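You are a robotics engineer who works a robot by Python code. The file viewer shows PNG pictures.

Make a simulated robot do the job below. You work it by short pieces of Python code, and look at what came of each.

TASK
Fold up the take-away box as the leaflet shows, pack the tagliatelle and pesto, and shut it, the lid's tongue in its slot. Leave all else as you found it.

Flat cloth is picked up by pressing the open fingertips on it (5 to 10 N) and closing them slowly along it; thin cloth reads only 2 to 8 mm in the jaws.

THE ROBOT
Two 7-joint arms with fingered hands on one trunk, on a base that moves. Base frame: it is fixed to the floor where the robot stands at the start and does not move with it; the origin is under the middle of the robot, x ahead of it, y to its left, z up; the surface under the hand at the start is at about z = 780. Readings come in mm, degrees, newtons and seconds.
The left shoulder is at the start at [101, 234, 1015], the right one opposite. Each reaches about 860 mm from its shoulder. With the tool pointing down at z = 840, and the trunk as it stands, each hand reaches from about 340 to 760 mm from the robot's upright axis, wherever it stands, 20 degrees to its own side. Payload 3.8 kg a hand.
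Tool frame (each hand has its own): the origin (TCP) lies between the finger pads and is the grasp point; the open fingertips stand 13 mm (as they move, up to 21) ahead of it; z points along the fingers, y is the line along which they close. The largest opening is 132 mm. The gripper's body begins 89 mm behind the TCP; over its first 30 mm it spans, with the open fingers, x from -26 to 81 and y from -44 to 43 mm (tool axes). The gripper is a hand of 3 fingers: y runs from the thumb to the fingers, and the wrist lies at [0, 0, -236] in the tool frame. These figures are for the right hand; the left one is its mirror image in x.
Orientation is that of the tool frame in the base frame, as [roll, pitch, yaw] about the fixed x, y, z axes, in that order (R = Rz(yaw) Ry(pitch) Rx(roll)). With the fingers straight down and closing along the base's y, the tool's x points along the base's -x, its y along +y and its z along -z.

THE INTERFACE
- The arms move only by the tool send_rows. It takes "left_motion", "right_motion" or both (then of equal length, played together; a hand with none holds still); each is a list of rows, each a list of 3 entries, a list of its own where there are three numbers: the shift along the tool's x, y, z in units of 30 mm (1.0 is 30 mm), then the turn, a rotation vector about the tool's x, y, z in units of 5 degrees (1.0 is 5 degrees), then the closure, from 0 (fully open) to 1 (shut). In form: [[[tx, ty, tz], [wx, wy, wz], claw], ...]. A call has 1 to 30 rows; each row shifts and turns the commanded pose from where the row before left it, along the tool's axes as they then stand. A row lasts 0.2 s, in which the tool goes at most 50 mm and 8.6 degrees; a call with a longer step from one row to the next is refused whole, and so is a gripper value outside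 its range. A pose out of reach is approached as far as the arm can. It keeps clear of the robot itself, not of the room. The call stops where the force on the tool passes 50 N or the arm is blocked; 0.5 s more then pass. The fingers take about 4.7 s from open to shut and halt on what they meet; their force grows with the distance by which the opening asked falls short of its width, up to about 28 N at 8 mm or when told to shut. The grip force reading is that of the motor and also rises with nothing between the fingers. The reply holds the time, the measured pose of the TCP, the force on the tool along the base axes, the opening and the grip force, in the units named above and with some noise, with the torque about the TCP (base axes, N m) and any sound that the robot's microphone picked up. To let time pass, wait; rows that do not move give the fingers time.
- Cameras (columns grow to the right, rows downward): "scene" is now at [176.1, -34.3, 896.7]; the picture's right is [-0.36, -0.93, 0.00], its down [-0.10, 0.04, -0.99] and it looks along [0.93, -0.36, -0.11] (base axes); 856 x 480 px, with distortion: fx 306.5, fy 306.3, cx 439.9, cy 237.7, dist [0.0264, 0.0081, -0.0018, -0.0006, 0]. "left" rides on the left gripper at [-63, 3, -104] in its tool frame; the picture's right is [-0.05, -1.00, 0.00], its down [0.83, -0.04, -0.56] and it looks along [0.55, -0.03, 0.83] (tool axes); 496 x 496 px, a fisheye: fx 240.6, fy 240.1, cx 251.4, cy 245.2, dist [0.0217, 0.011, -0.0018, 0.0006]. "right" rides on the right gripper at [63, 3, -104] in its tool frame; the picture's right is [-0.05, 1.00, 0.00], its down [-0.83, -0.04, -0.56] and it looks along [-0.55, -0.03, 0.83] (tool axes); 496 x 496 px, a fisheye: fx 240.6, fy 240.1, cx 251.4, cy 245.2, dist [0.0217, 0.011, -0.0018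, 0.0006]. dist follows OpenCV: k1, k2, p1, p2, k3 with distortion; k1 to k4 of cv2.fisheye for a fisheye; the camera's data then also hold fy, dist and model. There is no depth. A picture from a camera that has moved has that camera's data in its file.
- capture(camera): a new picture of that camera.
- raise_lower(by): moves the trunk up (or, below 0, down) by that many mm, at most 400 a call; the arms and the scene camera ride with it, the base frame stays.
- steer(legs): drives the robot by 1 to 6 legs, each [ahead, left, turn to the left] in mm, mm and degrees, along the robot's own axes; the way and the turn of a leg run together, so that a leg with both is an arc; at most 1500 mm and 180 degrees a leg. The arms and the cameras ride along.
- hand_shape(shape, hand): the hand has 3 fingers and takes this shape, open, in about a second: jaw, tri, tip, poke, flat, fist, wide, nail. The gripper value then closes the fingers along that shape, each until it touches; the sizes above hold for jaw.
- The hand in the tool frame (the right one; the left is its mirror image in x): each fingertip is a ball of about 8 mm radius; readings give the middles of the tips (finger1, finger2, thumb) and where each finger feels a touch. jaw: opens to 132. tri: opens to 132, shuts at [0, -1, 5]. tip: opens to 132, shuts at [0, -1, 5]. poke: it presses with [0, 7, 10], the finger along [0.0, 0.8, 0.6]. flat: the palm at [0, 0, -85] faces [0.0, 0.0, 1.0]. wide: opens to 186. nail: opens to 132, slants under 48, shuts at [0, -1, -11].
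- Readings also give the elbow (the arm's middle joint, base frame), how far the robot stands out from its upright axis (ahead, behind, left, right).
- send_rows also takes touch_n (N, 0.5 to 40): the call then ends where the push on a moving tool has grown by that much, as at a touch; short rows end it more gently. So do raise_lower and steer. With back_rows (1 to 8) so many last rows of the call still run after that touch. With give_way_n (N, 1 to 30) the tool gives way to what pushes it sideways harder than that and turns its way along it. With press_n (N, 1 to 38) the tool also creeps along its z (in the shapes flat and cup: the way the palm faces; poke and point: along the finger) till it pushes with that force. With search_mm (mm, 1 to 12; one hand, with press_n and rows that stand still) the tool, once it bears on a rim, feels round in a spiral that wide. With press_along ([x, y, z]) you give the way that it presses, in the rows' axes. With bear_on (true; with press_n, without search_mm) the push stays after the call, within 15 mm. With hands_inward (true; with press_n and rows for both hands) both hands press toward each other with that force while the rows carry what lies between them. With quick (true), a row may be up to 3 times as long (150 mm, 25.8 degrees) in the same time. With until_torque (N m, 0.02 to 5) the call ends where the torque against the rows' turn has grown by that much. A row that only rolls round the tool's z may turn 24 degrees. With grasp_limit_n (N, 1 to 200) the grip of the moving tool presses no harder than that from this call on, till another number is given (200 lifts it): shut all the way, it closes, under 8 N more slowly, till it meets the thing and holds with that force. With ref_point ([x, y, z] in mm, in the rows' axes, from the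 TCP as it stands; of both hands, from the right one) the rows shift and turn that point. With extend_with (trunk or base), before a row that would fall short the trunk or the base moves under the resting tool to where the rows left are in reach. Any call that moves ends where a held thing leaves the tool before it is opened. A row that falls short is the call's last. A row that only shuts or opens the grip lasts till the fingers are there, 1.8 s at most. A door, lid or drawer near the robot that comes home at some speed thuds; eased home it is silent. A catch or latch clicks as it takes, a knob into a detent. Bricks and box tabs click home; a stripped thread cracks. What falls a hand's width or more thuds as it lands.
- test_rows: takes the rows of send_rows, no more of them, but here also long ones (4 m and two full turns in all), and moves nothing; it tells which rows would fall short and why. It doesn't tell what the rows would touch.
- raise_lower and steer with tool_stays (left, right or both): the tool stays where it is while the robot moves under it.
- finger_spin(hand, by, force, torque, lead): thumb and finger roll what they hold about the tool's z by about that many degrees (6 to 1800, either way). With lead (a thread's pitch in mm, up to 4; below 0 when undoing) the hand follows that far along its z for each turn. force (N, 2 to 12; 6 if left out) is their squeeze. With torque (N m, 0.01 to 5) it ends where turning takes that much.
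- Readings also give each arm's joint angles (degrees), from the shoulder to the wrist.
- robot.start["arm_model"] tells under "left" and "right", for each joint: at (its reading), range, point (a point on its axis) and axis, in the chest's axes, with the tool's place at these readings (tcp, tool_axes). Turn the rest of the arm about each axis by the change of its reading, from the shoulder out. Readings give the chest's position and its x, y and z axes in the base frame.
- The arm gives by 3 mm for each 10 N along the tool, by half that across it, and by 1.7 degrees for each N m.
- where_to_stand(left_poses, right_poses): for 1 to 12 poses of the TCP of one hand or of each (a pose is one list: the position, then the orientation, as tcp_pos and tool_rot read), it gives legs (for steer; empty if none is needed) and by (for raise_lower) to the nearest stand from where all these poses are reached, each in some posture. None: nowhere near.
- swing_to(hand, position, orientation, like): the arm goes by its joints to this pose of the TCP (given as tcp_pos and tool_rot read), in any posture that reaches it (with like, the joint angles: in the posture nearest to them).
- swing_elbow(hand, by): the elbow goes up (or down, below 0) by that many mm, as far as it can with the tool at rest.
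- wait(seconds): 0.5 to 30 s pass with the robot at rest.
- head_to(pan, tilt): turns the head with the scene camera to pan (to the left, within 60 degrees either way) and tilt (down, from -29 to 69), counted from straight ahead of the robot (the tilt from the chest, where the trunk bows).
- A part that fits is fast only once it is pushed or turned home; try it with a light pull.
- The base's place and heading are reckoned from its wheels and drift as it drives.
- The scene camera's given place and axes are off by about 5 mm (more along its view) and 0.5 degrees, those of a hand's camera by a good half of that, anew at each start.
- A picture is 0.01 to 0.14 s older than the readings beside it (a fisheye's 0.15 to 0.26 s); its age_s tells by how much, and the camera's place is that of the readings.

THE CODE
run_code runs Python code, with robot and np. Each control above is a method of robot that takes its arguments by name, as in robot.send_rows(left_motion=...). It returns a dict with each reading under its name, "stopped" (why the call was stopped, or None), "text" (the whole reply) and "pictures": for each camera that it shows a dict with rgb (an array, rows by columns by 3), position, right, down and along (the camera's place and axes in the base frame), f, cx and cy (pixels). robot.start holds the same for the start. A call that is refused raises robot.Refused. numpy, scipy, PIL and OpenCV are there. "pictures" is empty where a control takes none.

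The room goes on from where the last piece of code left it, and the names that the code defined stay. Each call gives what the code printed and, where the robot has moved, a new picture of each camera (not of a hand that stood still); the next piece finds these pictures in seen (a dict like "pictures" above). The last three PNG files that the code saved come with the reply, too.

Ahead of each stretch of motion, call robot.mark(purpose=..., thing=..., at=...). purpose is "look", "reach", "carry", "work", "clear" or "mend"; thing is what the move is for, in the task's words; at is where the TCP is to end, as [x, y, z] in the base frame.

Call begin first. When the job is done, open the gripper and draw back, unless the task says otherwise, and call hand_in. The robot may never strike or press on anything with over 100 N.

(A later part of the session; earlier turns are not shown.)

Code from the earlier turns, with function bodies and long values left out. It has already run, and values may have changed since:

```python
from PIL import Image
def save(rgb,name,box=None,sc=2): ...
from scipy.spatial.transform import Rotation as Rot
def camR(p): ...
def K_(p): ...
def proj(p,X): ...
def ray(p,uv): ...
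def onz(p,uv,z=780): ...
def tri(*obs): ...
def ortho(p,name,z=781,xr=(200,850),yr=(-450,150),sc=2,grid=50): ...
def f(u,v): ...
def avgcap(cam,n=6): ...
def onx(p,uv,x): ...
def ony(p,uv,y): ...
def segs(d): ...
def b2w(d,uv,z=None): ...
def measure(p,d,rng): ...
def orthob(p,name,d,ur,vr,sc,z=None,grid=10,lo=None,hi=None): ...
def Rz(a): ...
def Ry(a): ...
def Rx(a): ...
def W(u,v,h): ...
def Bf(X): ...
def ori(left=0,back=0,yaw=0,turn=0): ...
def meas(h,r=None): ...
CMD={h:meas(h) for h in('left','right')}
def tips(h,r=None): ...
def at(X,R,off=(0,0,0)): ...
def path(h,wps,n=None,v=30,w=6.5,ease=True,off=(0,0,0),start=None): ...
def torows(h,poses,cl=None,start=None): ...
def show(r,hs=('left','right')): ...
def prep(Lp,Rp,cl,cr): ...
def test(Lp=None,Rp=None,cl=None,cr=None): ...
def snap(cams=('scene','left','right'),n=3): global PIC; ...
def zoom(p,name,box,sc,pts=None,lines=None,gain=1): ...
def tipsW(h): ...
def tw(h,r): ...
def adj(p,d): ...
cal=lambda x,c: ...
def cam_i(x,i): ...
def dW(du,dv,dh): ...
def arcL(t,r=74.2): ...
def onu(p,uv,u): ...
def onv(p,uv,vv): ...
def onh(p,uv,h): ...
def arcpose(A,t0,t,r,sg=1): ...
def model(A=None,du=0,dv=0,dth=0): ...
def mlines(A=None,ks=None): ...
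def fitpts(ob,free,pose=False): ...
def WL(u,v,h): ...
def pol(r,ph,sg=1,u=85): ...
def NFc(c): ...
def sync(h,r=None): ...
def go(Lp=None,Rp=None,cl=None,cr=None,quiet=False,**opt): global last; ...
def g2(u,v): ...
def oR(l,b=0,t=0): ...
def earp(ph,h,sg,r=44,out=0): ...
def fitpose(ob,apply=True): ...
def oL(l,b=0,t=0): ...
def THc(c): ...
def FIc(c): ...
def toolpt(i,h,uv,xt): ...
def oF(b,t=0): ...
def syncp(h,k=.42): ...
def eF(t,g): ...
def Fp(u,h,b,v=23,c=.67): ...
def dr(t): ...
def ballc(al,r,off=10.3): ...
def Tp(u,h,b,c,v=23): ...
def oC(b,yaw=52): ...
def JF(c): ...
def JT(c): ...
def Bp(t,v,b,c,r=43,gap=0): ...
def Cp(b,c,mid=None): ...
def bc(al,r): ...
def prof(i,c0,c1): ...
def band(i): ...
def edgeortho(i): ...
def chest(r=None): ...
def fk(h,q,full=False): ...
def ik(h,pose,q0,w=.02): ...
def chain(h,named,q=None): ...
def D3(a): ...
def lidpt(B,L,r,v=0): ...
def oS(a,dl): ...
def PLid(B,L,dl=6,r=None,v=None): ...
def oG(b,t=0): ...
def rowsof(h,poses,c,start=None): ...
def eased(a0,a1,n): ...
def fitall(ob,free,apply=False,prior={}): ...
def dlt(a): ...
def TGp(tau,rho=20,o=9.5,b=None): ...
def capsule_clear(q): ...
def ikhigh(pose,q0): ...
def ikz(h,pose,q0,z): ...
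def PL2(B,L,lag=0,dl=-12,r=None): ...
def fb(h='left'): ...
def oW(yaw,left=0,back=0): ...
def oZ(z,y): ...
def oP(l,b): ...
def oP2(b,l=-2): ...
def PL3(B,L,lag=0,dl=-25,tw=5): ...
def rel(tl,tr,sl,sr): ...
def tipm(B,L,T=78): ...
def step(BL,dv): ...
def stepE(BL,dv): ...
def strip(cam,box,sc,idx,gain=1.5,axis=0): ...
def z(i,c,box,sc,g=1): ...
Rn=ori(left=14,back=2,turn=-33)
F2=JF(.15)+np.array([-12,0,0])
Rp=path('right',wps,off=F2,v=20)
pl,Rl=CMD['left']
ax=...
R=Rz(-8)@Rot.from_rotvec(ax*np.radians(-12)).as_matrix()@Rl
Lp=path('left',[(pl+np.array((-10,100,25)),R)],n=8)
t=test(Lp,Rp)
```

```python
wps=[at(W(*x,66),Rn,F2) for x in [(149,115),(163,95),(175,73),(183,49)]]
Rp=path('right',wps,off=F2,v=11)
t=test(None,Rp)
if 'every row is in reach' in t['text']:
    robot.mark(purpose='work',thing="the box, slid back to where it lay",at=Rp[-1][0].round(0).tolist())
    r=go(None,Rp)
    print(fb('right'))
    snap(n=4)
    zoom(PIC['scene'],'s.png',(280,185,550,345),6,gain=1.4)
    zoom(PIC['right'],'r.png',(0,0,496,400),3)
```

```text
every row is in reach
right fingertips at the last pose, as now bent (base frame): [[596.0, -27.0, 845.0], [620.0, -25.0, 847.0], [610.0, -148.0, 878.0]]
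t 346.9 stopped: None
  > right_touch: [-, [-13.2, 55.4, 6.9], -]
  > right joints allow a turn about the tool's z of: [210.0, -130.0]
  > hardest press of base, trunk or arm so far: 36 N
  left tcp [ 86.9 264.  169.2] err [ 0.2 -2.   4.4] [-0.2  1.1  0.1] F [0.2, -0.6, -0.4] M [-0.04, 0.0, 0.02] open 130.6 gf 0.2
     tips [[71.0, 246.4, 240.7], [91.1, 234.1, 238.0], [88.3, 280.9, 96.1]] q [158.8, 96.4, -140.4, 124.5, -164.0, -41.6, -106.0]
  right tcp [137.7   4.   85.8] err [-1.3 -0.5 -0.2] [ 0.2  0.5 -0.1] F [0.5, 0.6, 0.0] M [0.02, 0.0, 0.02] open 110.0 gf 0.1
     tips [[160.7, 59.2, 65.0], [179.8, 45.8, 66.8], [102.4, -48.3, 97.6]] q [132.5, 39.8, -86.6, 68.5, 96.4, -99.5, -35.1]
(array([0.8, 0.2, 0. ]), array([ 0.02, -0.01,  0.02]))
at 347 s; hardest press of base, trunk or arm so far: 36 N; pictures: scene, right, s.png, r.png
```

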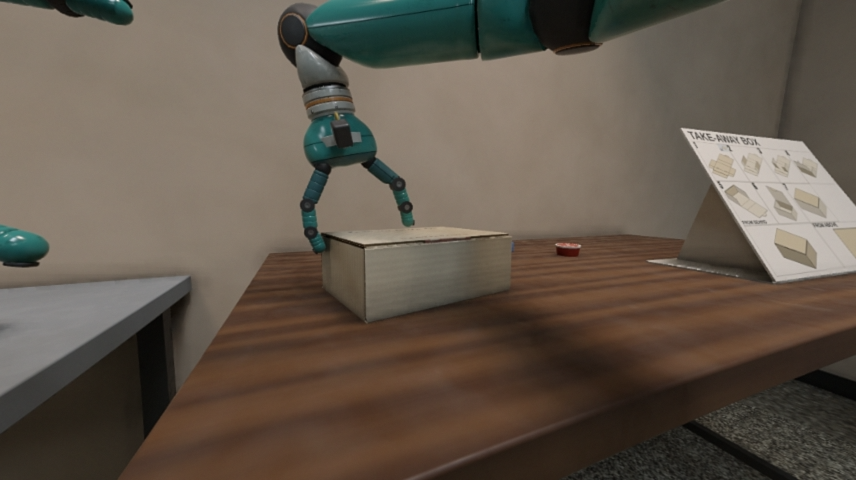

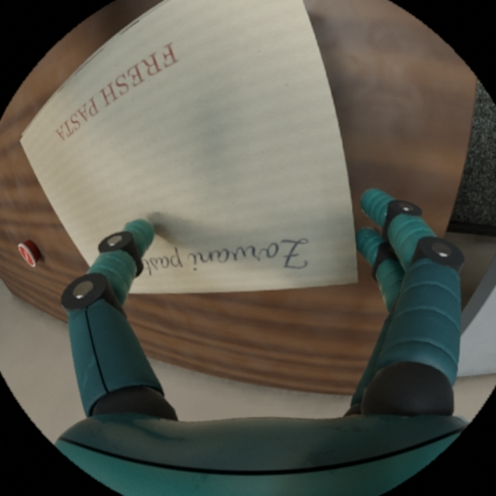

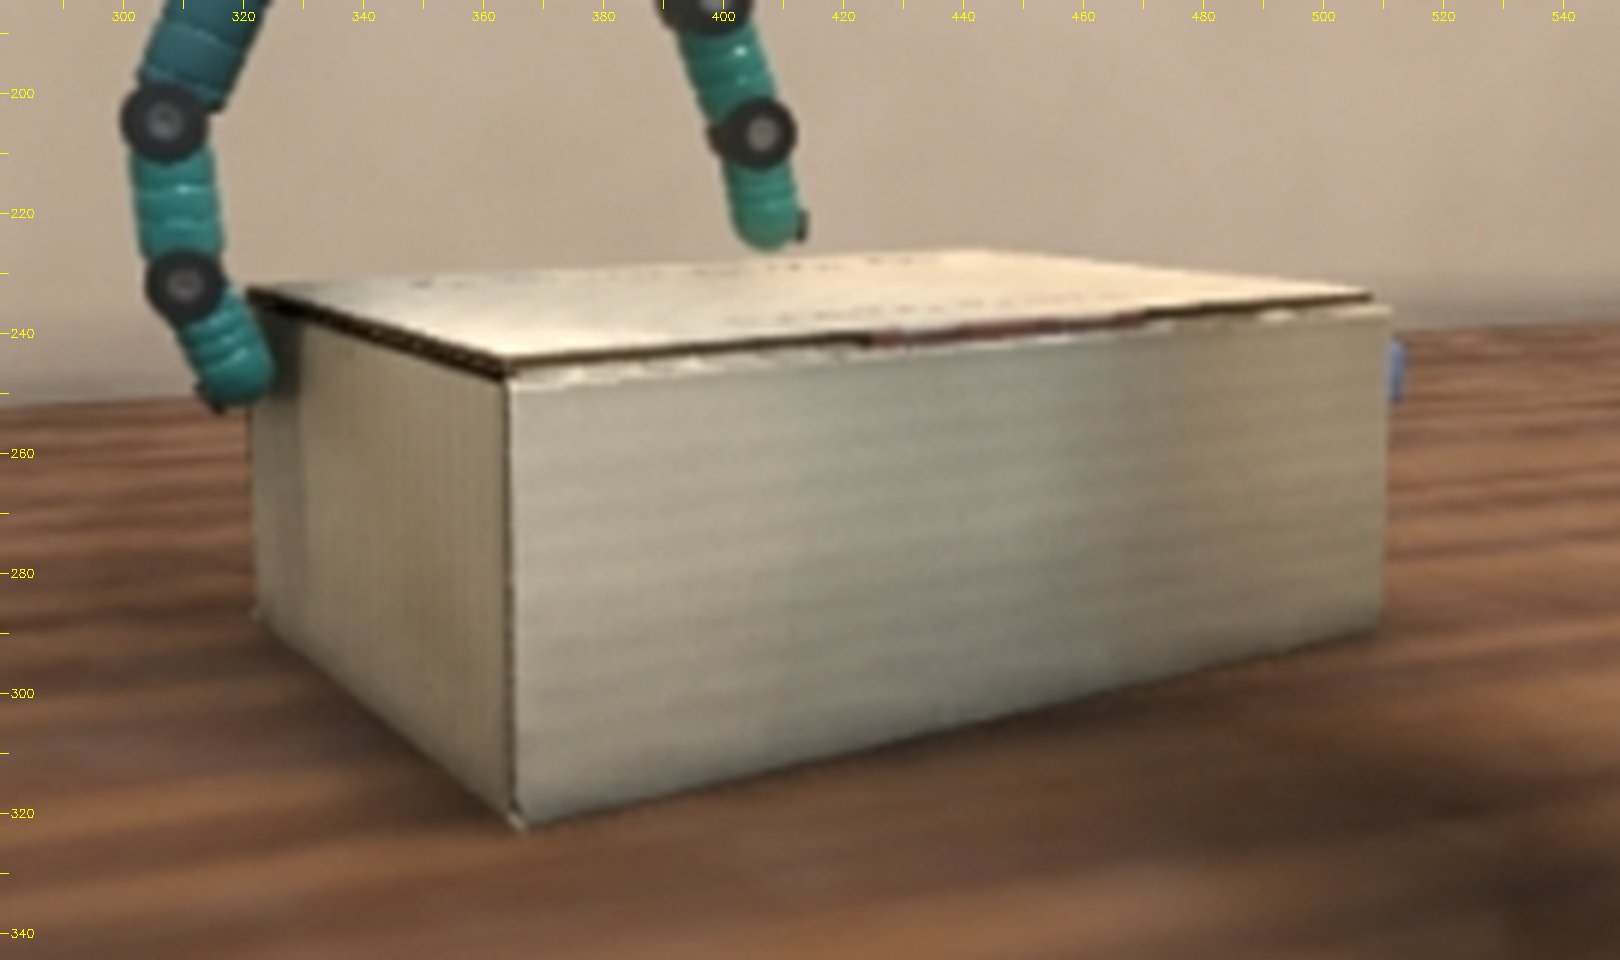

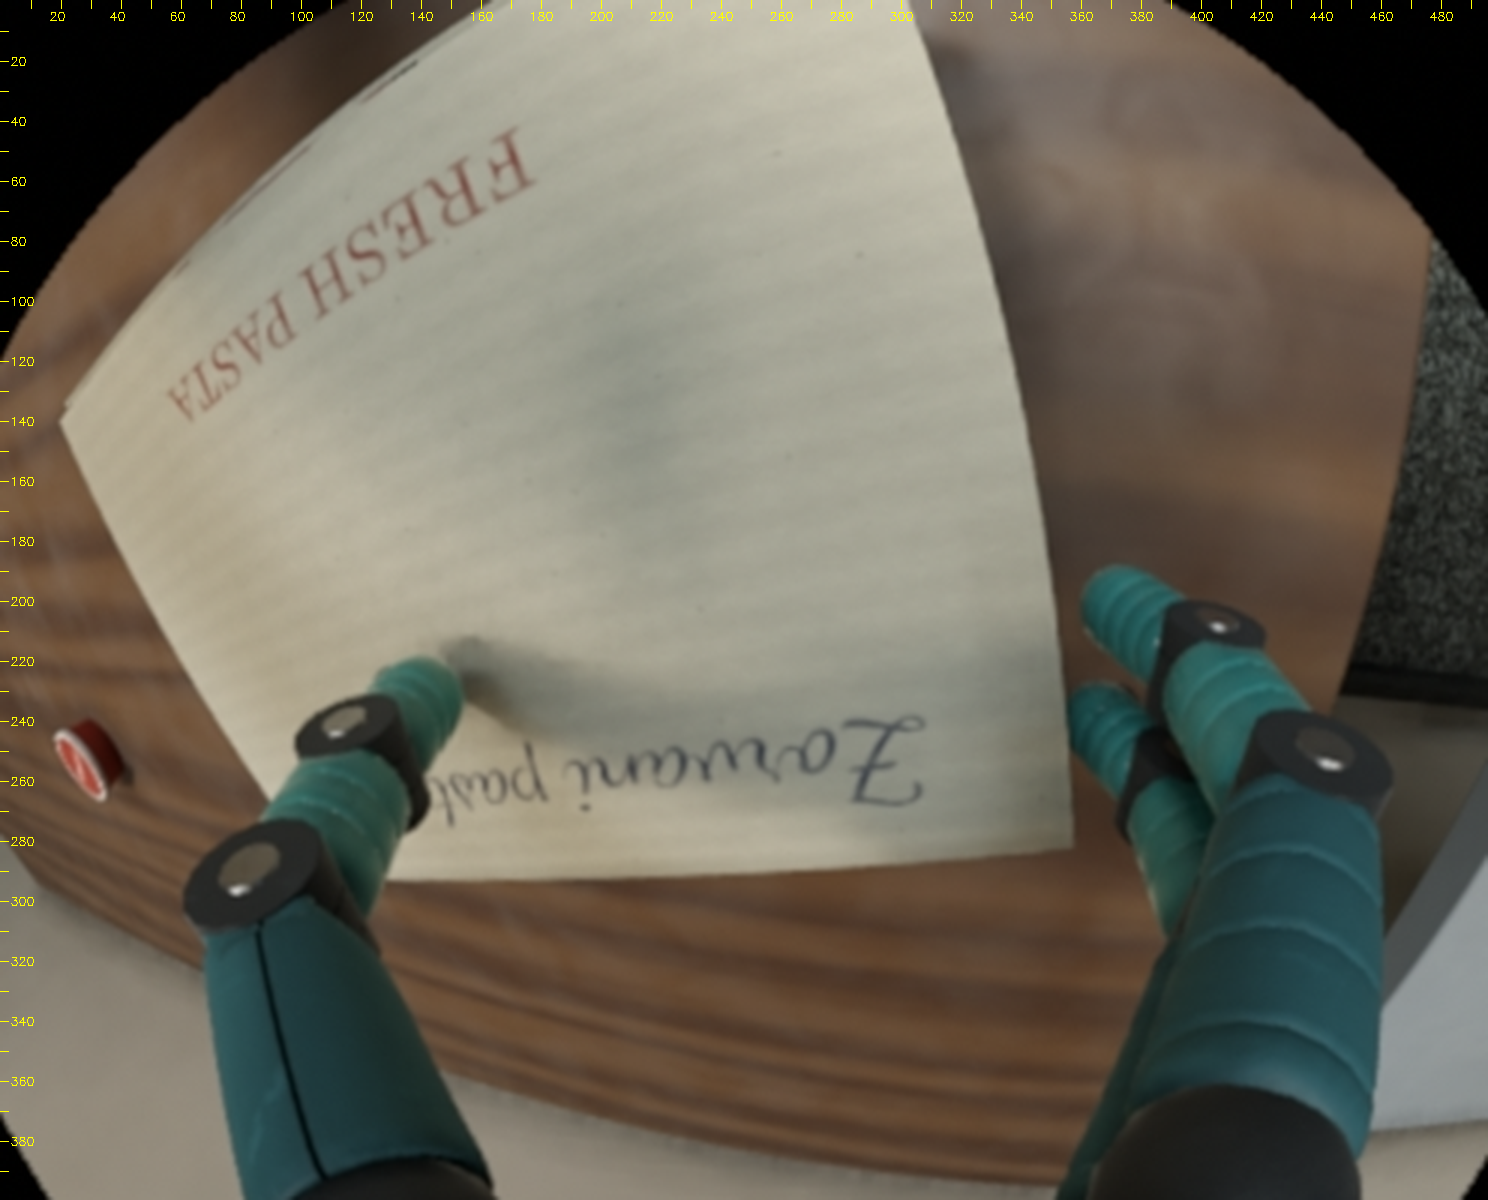

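```python
fitall([('scene',(-1.3,107,0),(366.5,323)),('scene',(-1.3,-107,0),(509,290)),('scene',(163,107,0),(322,287.5)),('right',(163.5,107,80),(357,283)),('right',(3,-107,80),(20,140))],['du','dv','dth'],apply=True); print('centre',W(81,0,0))
pr,Rr=CMD['right']
wps=[(pr+np.array([-1,5,3]),Rr),(pr+np.array([-6,8,35]),Rr),(np.array([565,-110,960.]),ori(left=8,back=6,turn=-8)),(np.array([470,-180,985.]),ori(left=0,back=10,turn=-5))]
Rp=[wps[0]]+path('right',wps[1:],start=wps[0],v=32)
t=test(None,Rp)
if 'every row is in reach' in t['text']:
    robot.mark(purpose='clear',thing="the shut box",at=Rp[-1][0].round(0).tolist())
    r=go(None,Rp,cr=0.0)
    snap(n=6); S0=PIC['scene']
    last=robot.wait(seconds=6); print(last['time'])
    snap(n=6)
    ims=[]
    for p in (S0,PIC['scene']):
        zoom(p,'tmp.jpg',(310,220,525,262),8,gain=1.3); ims.append(np.array(Image.open('tmp.jpg')))
    Image.fromarray(np.concatenate(ims,0)).save('s.png')
    zoom(PIC['right'],'r.png',(0,0,496,440),2.5)
```

```text
{'du': 6.5, 'dv': -16.0, 'dth': -19.0} [ 1.5 -0.6 -0.4 -1.   0.1 -0.6  0.8  0.9 -0.3 -1. ]
{'x0': 511.4513119671038, 'y0': -175.9531318406993, 'th': 15.334877720806016, 'z': 782.4}
centre [ 589.57 -154.53  780.  ]
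every row is in reach
right fingertips at the last pose, as now bent (base frame): [[448.0, -122.0, 978.0], [471.0, -117.0, 983.0], [482.0, -244.0, 982.0]]
t 349.3 stopped: None
  > right joints allow a turn about the tool's z of: [210.0, -140.0]
  > hardest press of base, trunk or arm so far: 36 N
  left tcp [-15.2 290.8 169.1] err [ 0.8 -1.8  4.3] [-0.2  1.2  0.1] F [-1.1, -0.3, 0.4] M [0.02, 0.03, -0.03] open 130.6 gf 0.0
     tips [[-24.4, 269.1, 240.6], [-1.4, 263.9, 237.9], [-19.5, 307.4, 96.0]] q [159.0, 96.4, -140.4, 124.5, -164.1, -41.6, -105.8]
  right tcp [-42.4   7.2 205.9] err [-1.4  0.2  0.9] [ 0.  -0.1 -0.2] F [0.1, -0.1, -0.1] M [-0.01, 0.02, -0.01] open 132.0 gf 0.1
     tips [[-46.8, 81.6, 198.9], [-22.8, 79.2, 202.7], [-49.0, -67.2, 202.5]] q [138.9, 79.1, -72.7, 114.6, 110.1, -96.8, -31.3]
355.3
at 355 s; hardest press of base, trunk or arm so far: 36 N; pictures: scene, right, s.png, r.png
```

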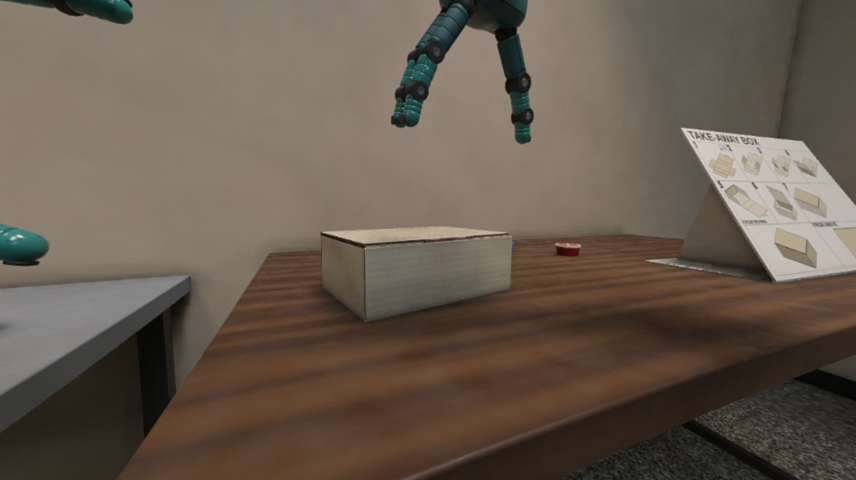

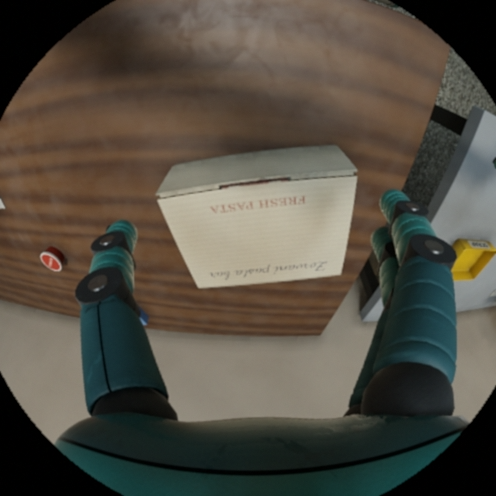

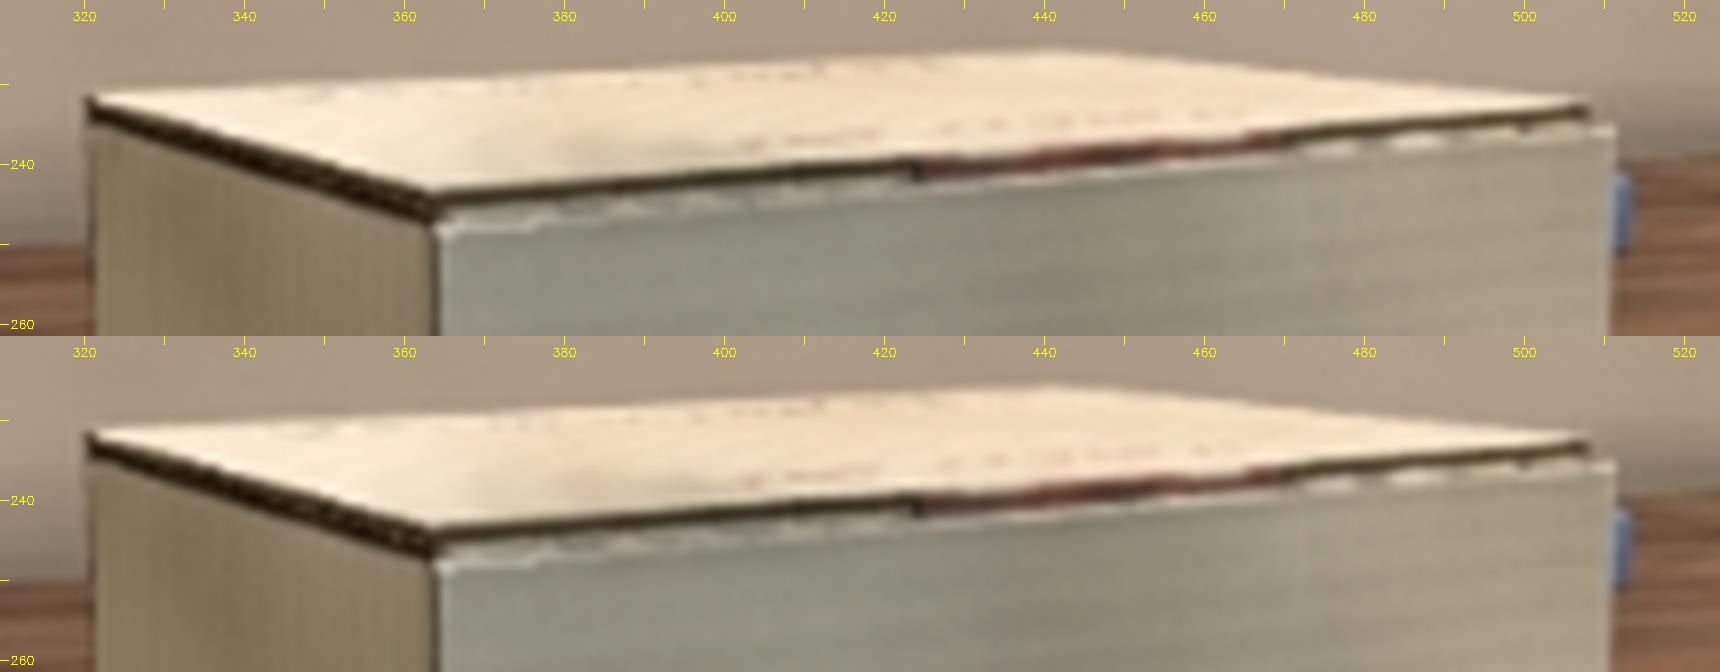

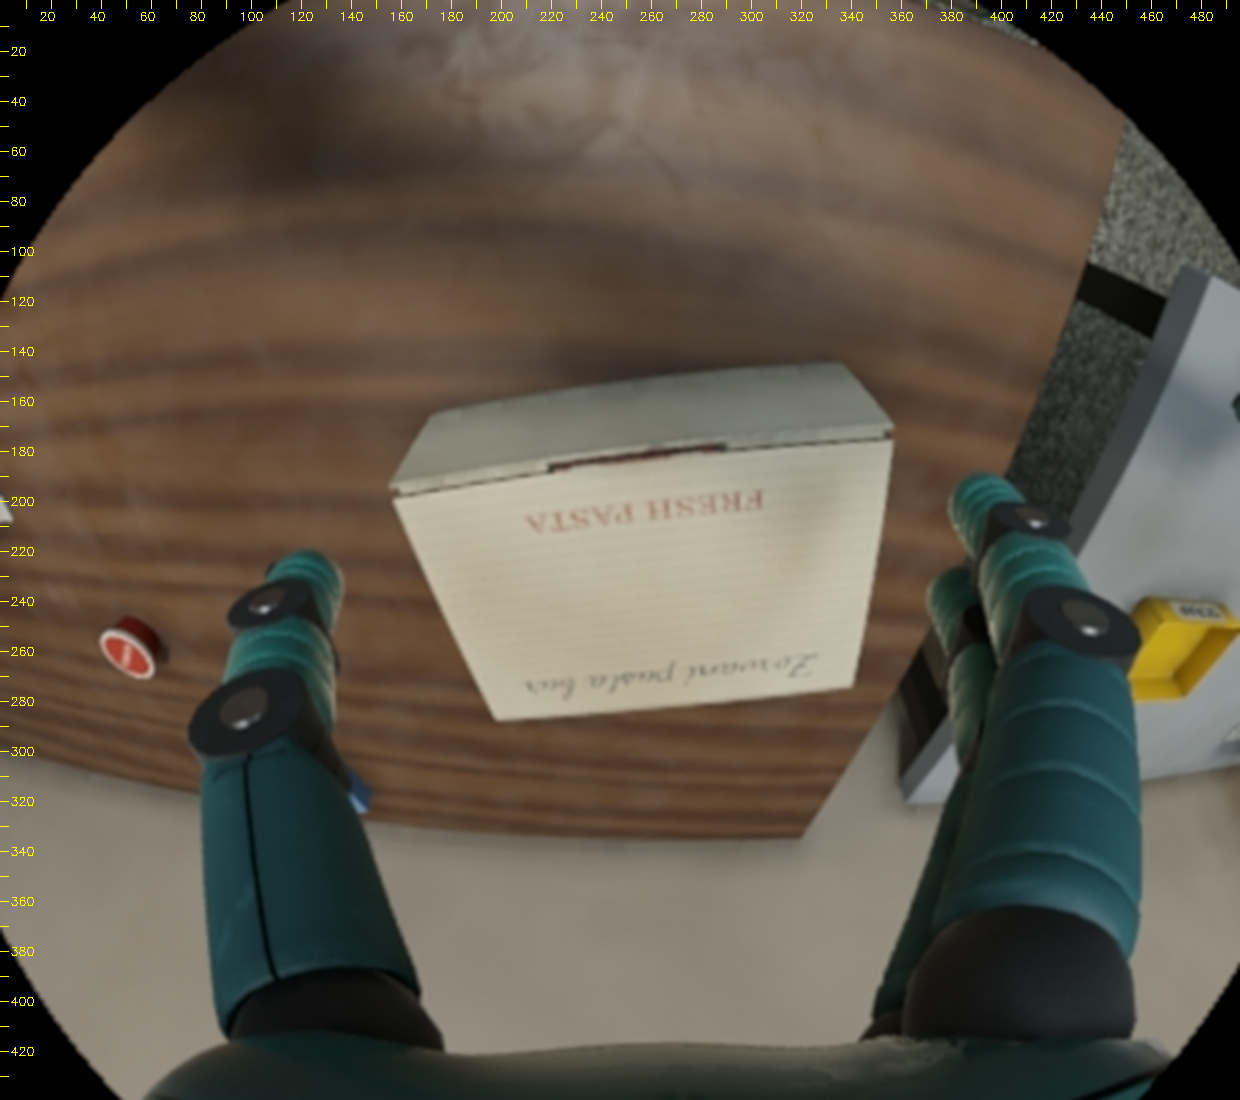

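Request:
hand_in()

```text
Handed in.
```

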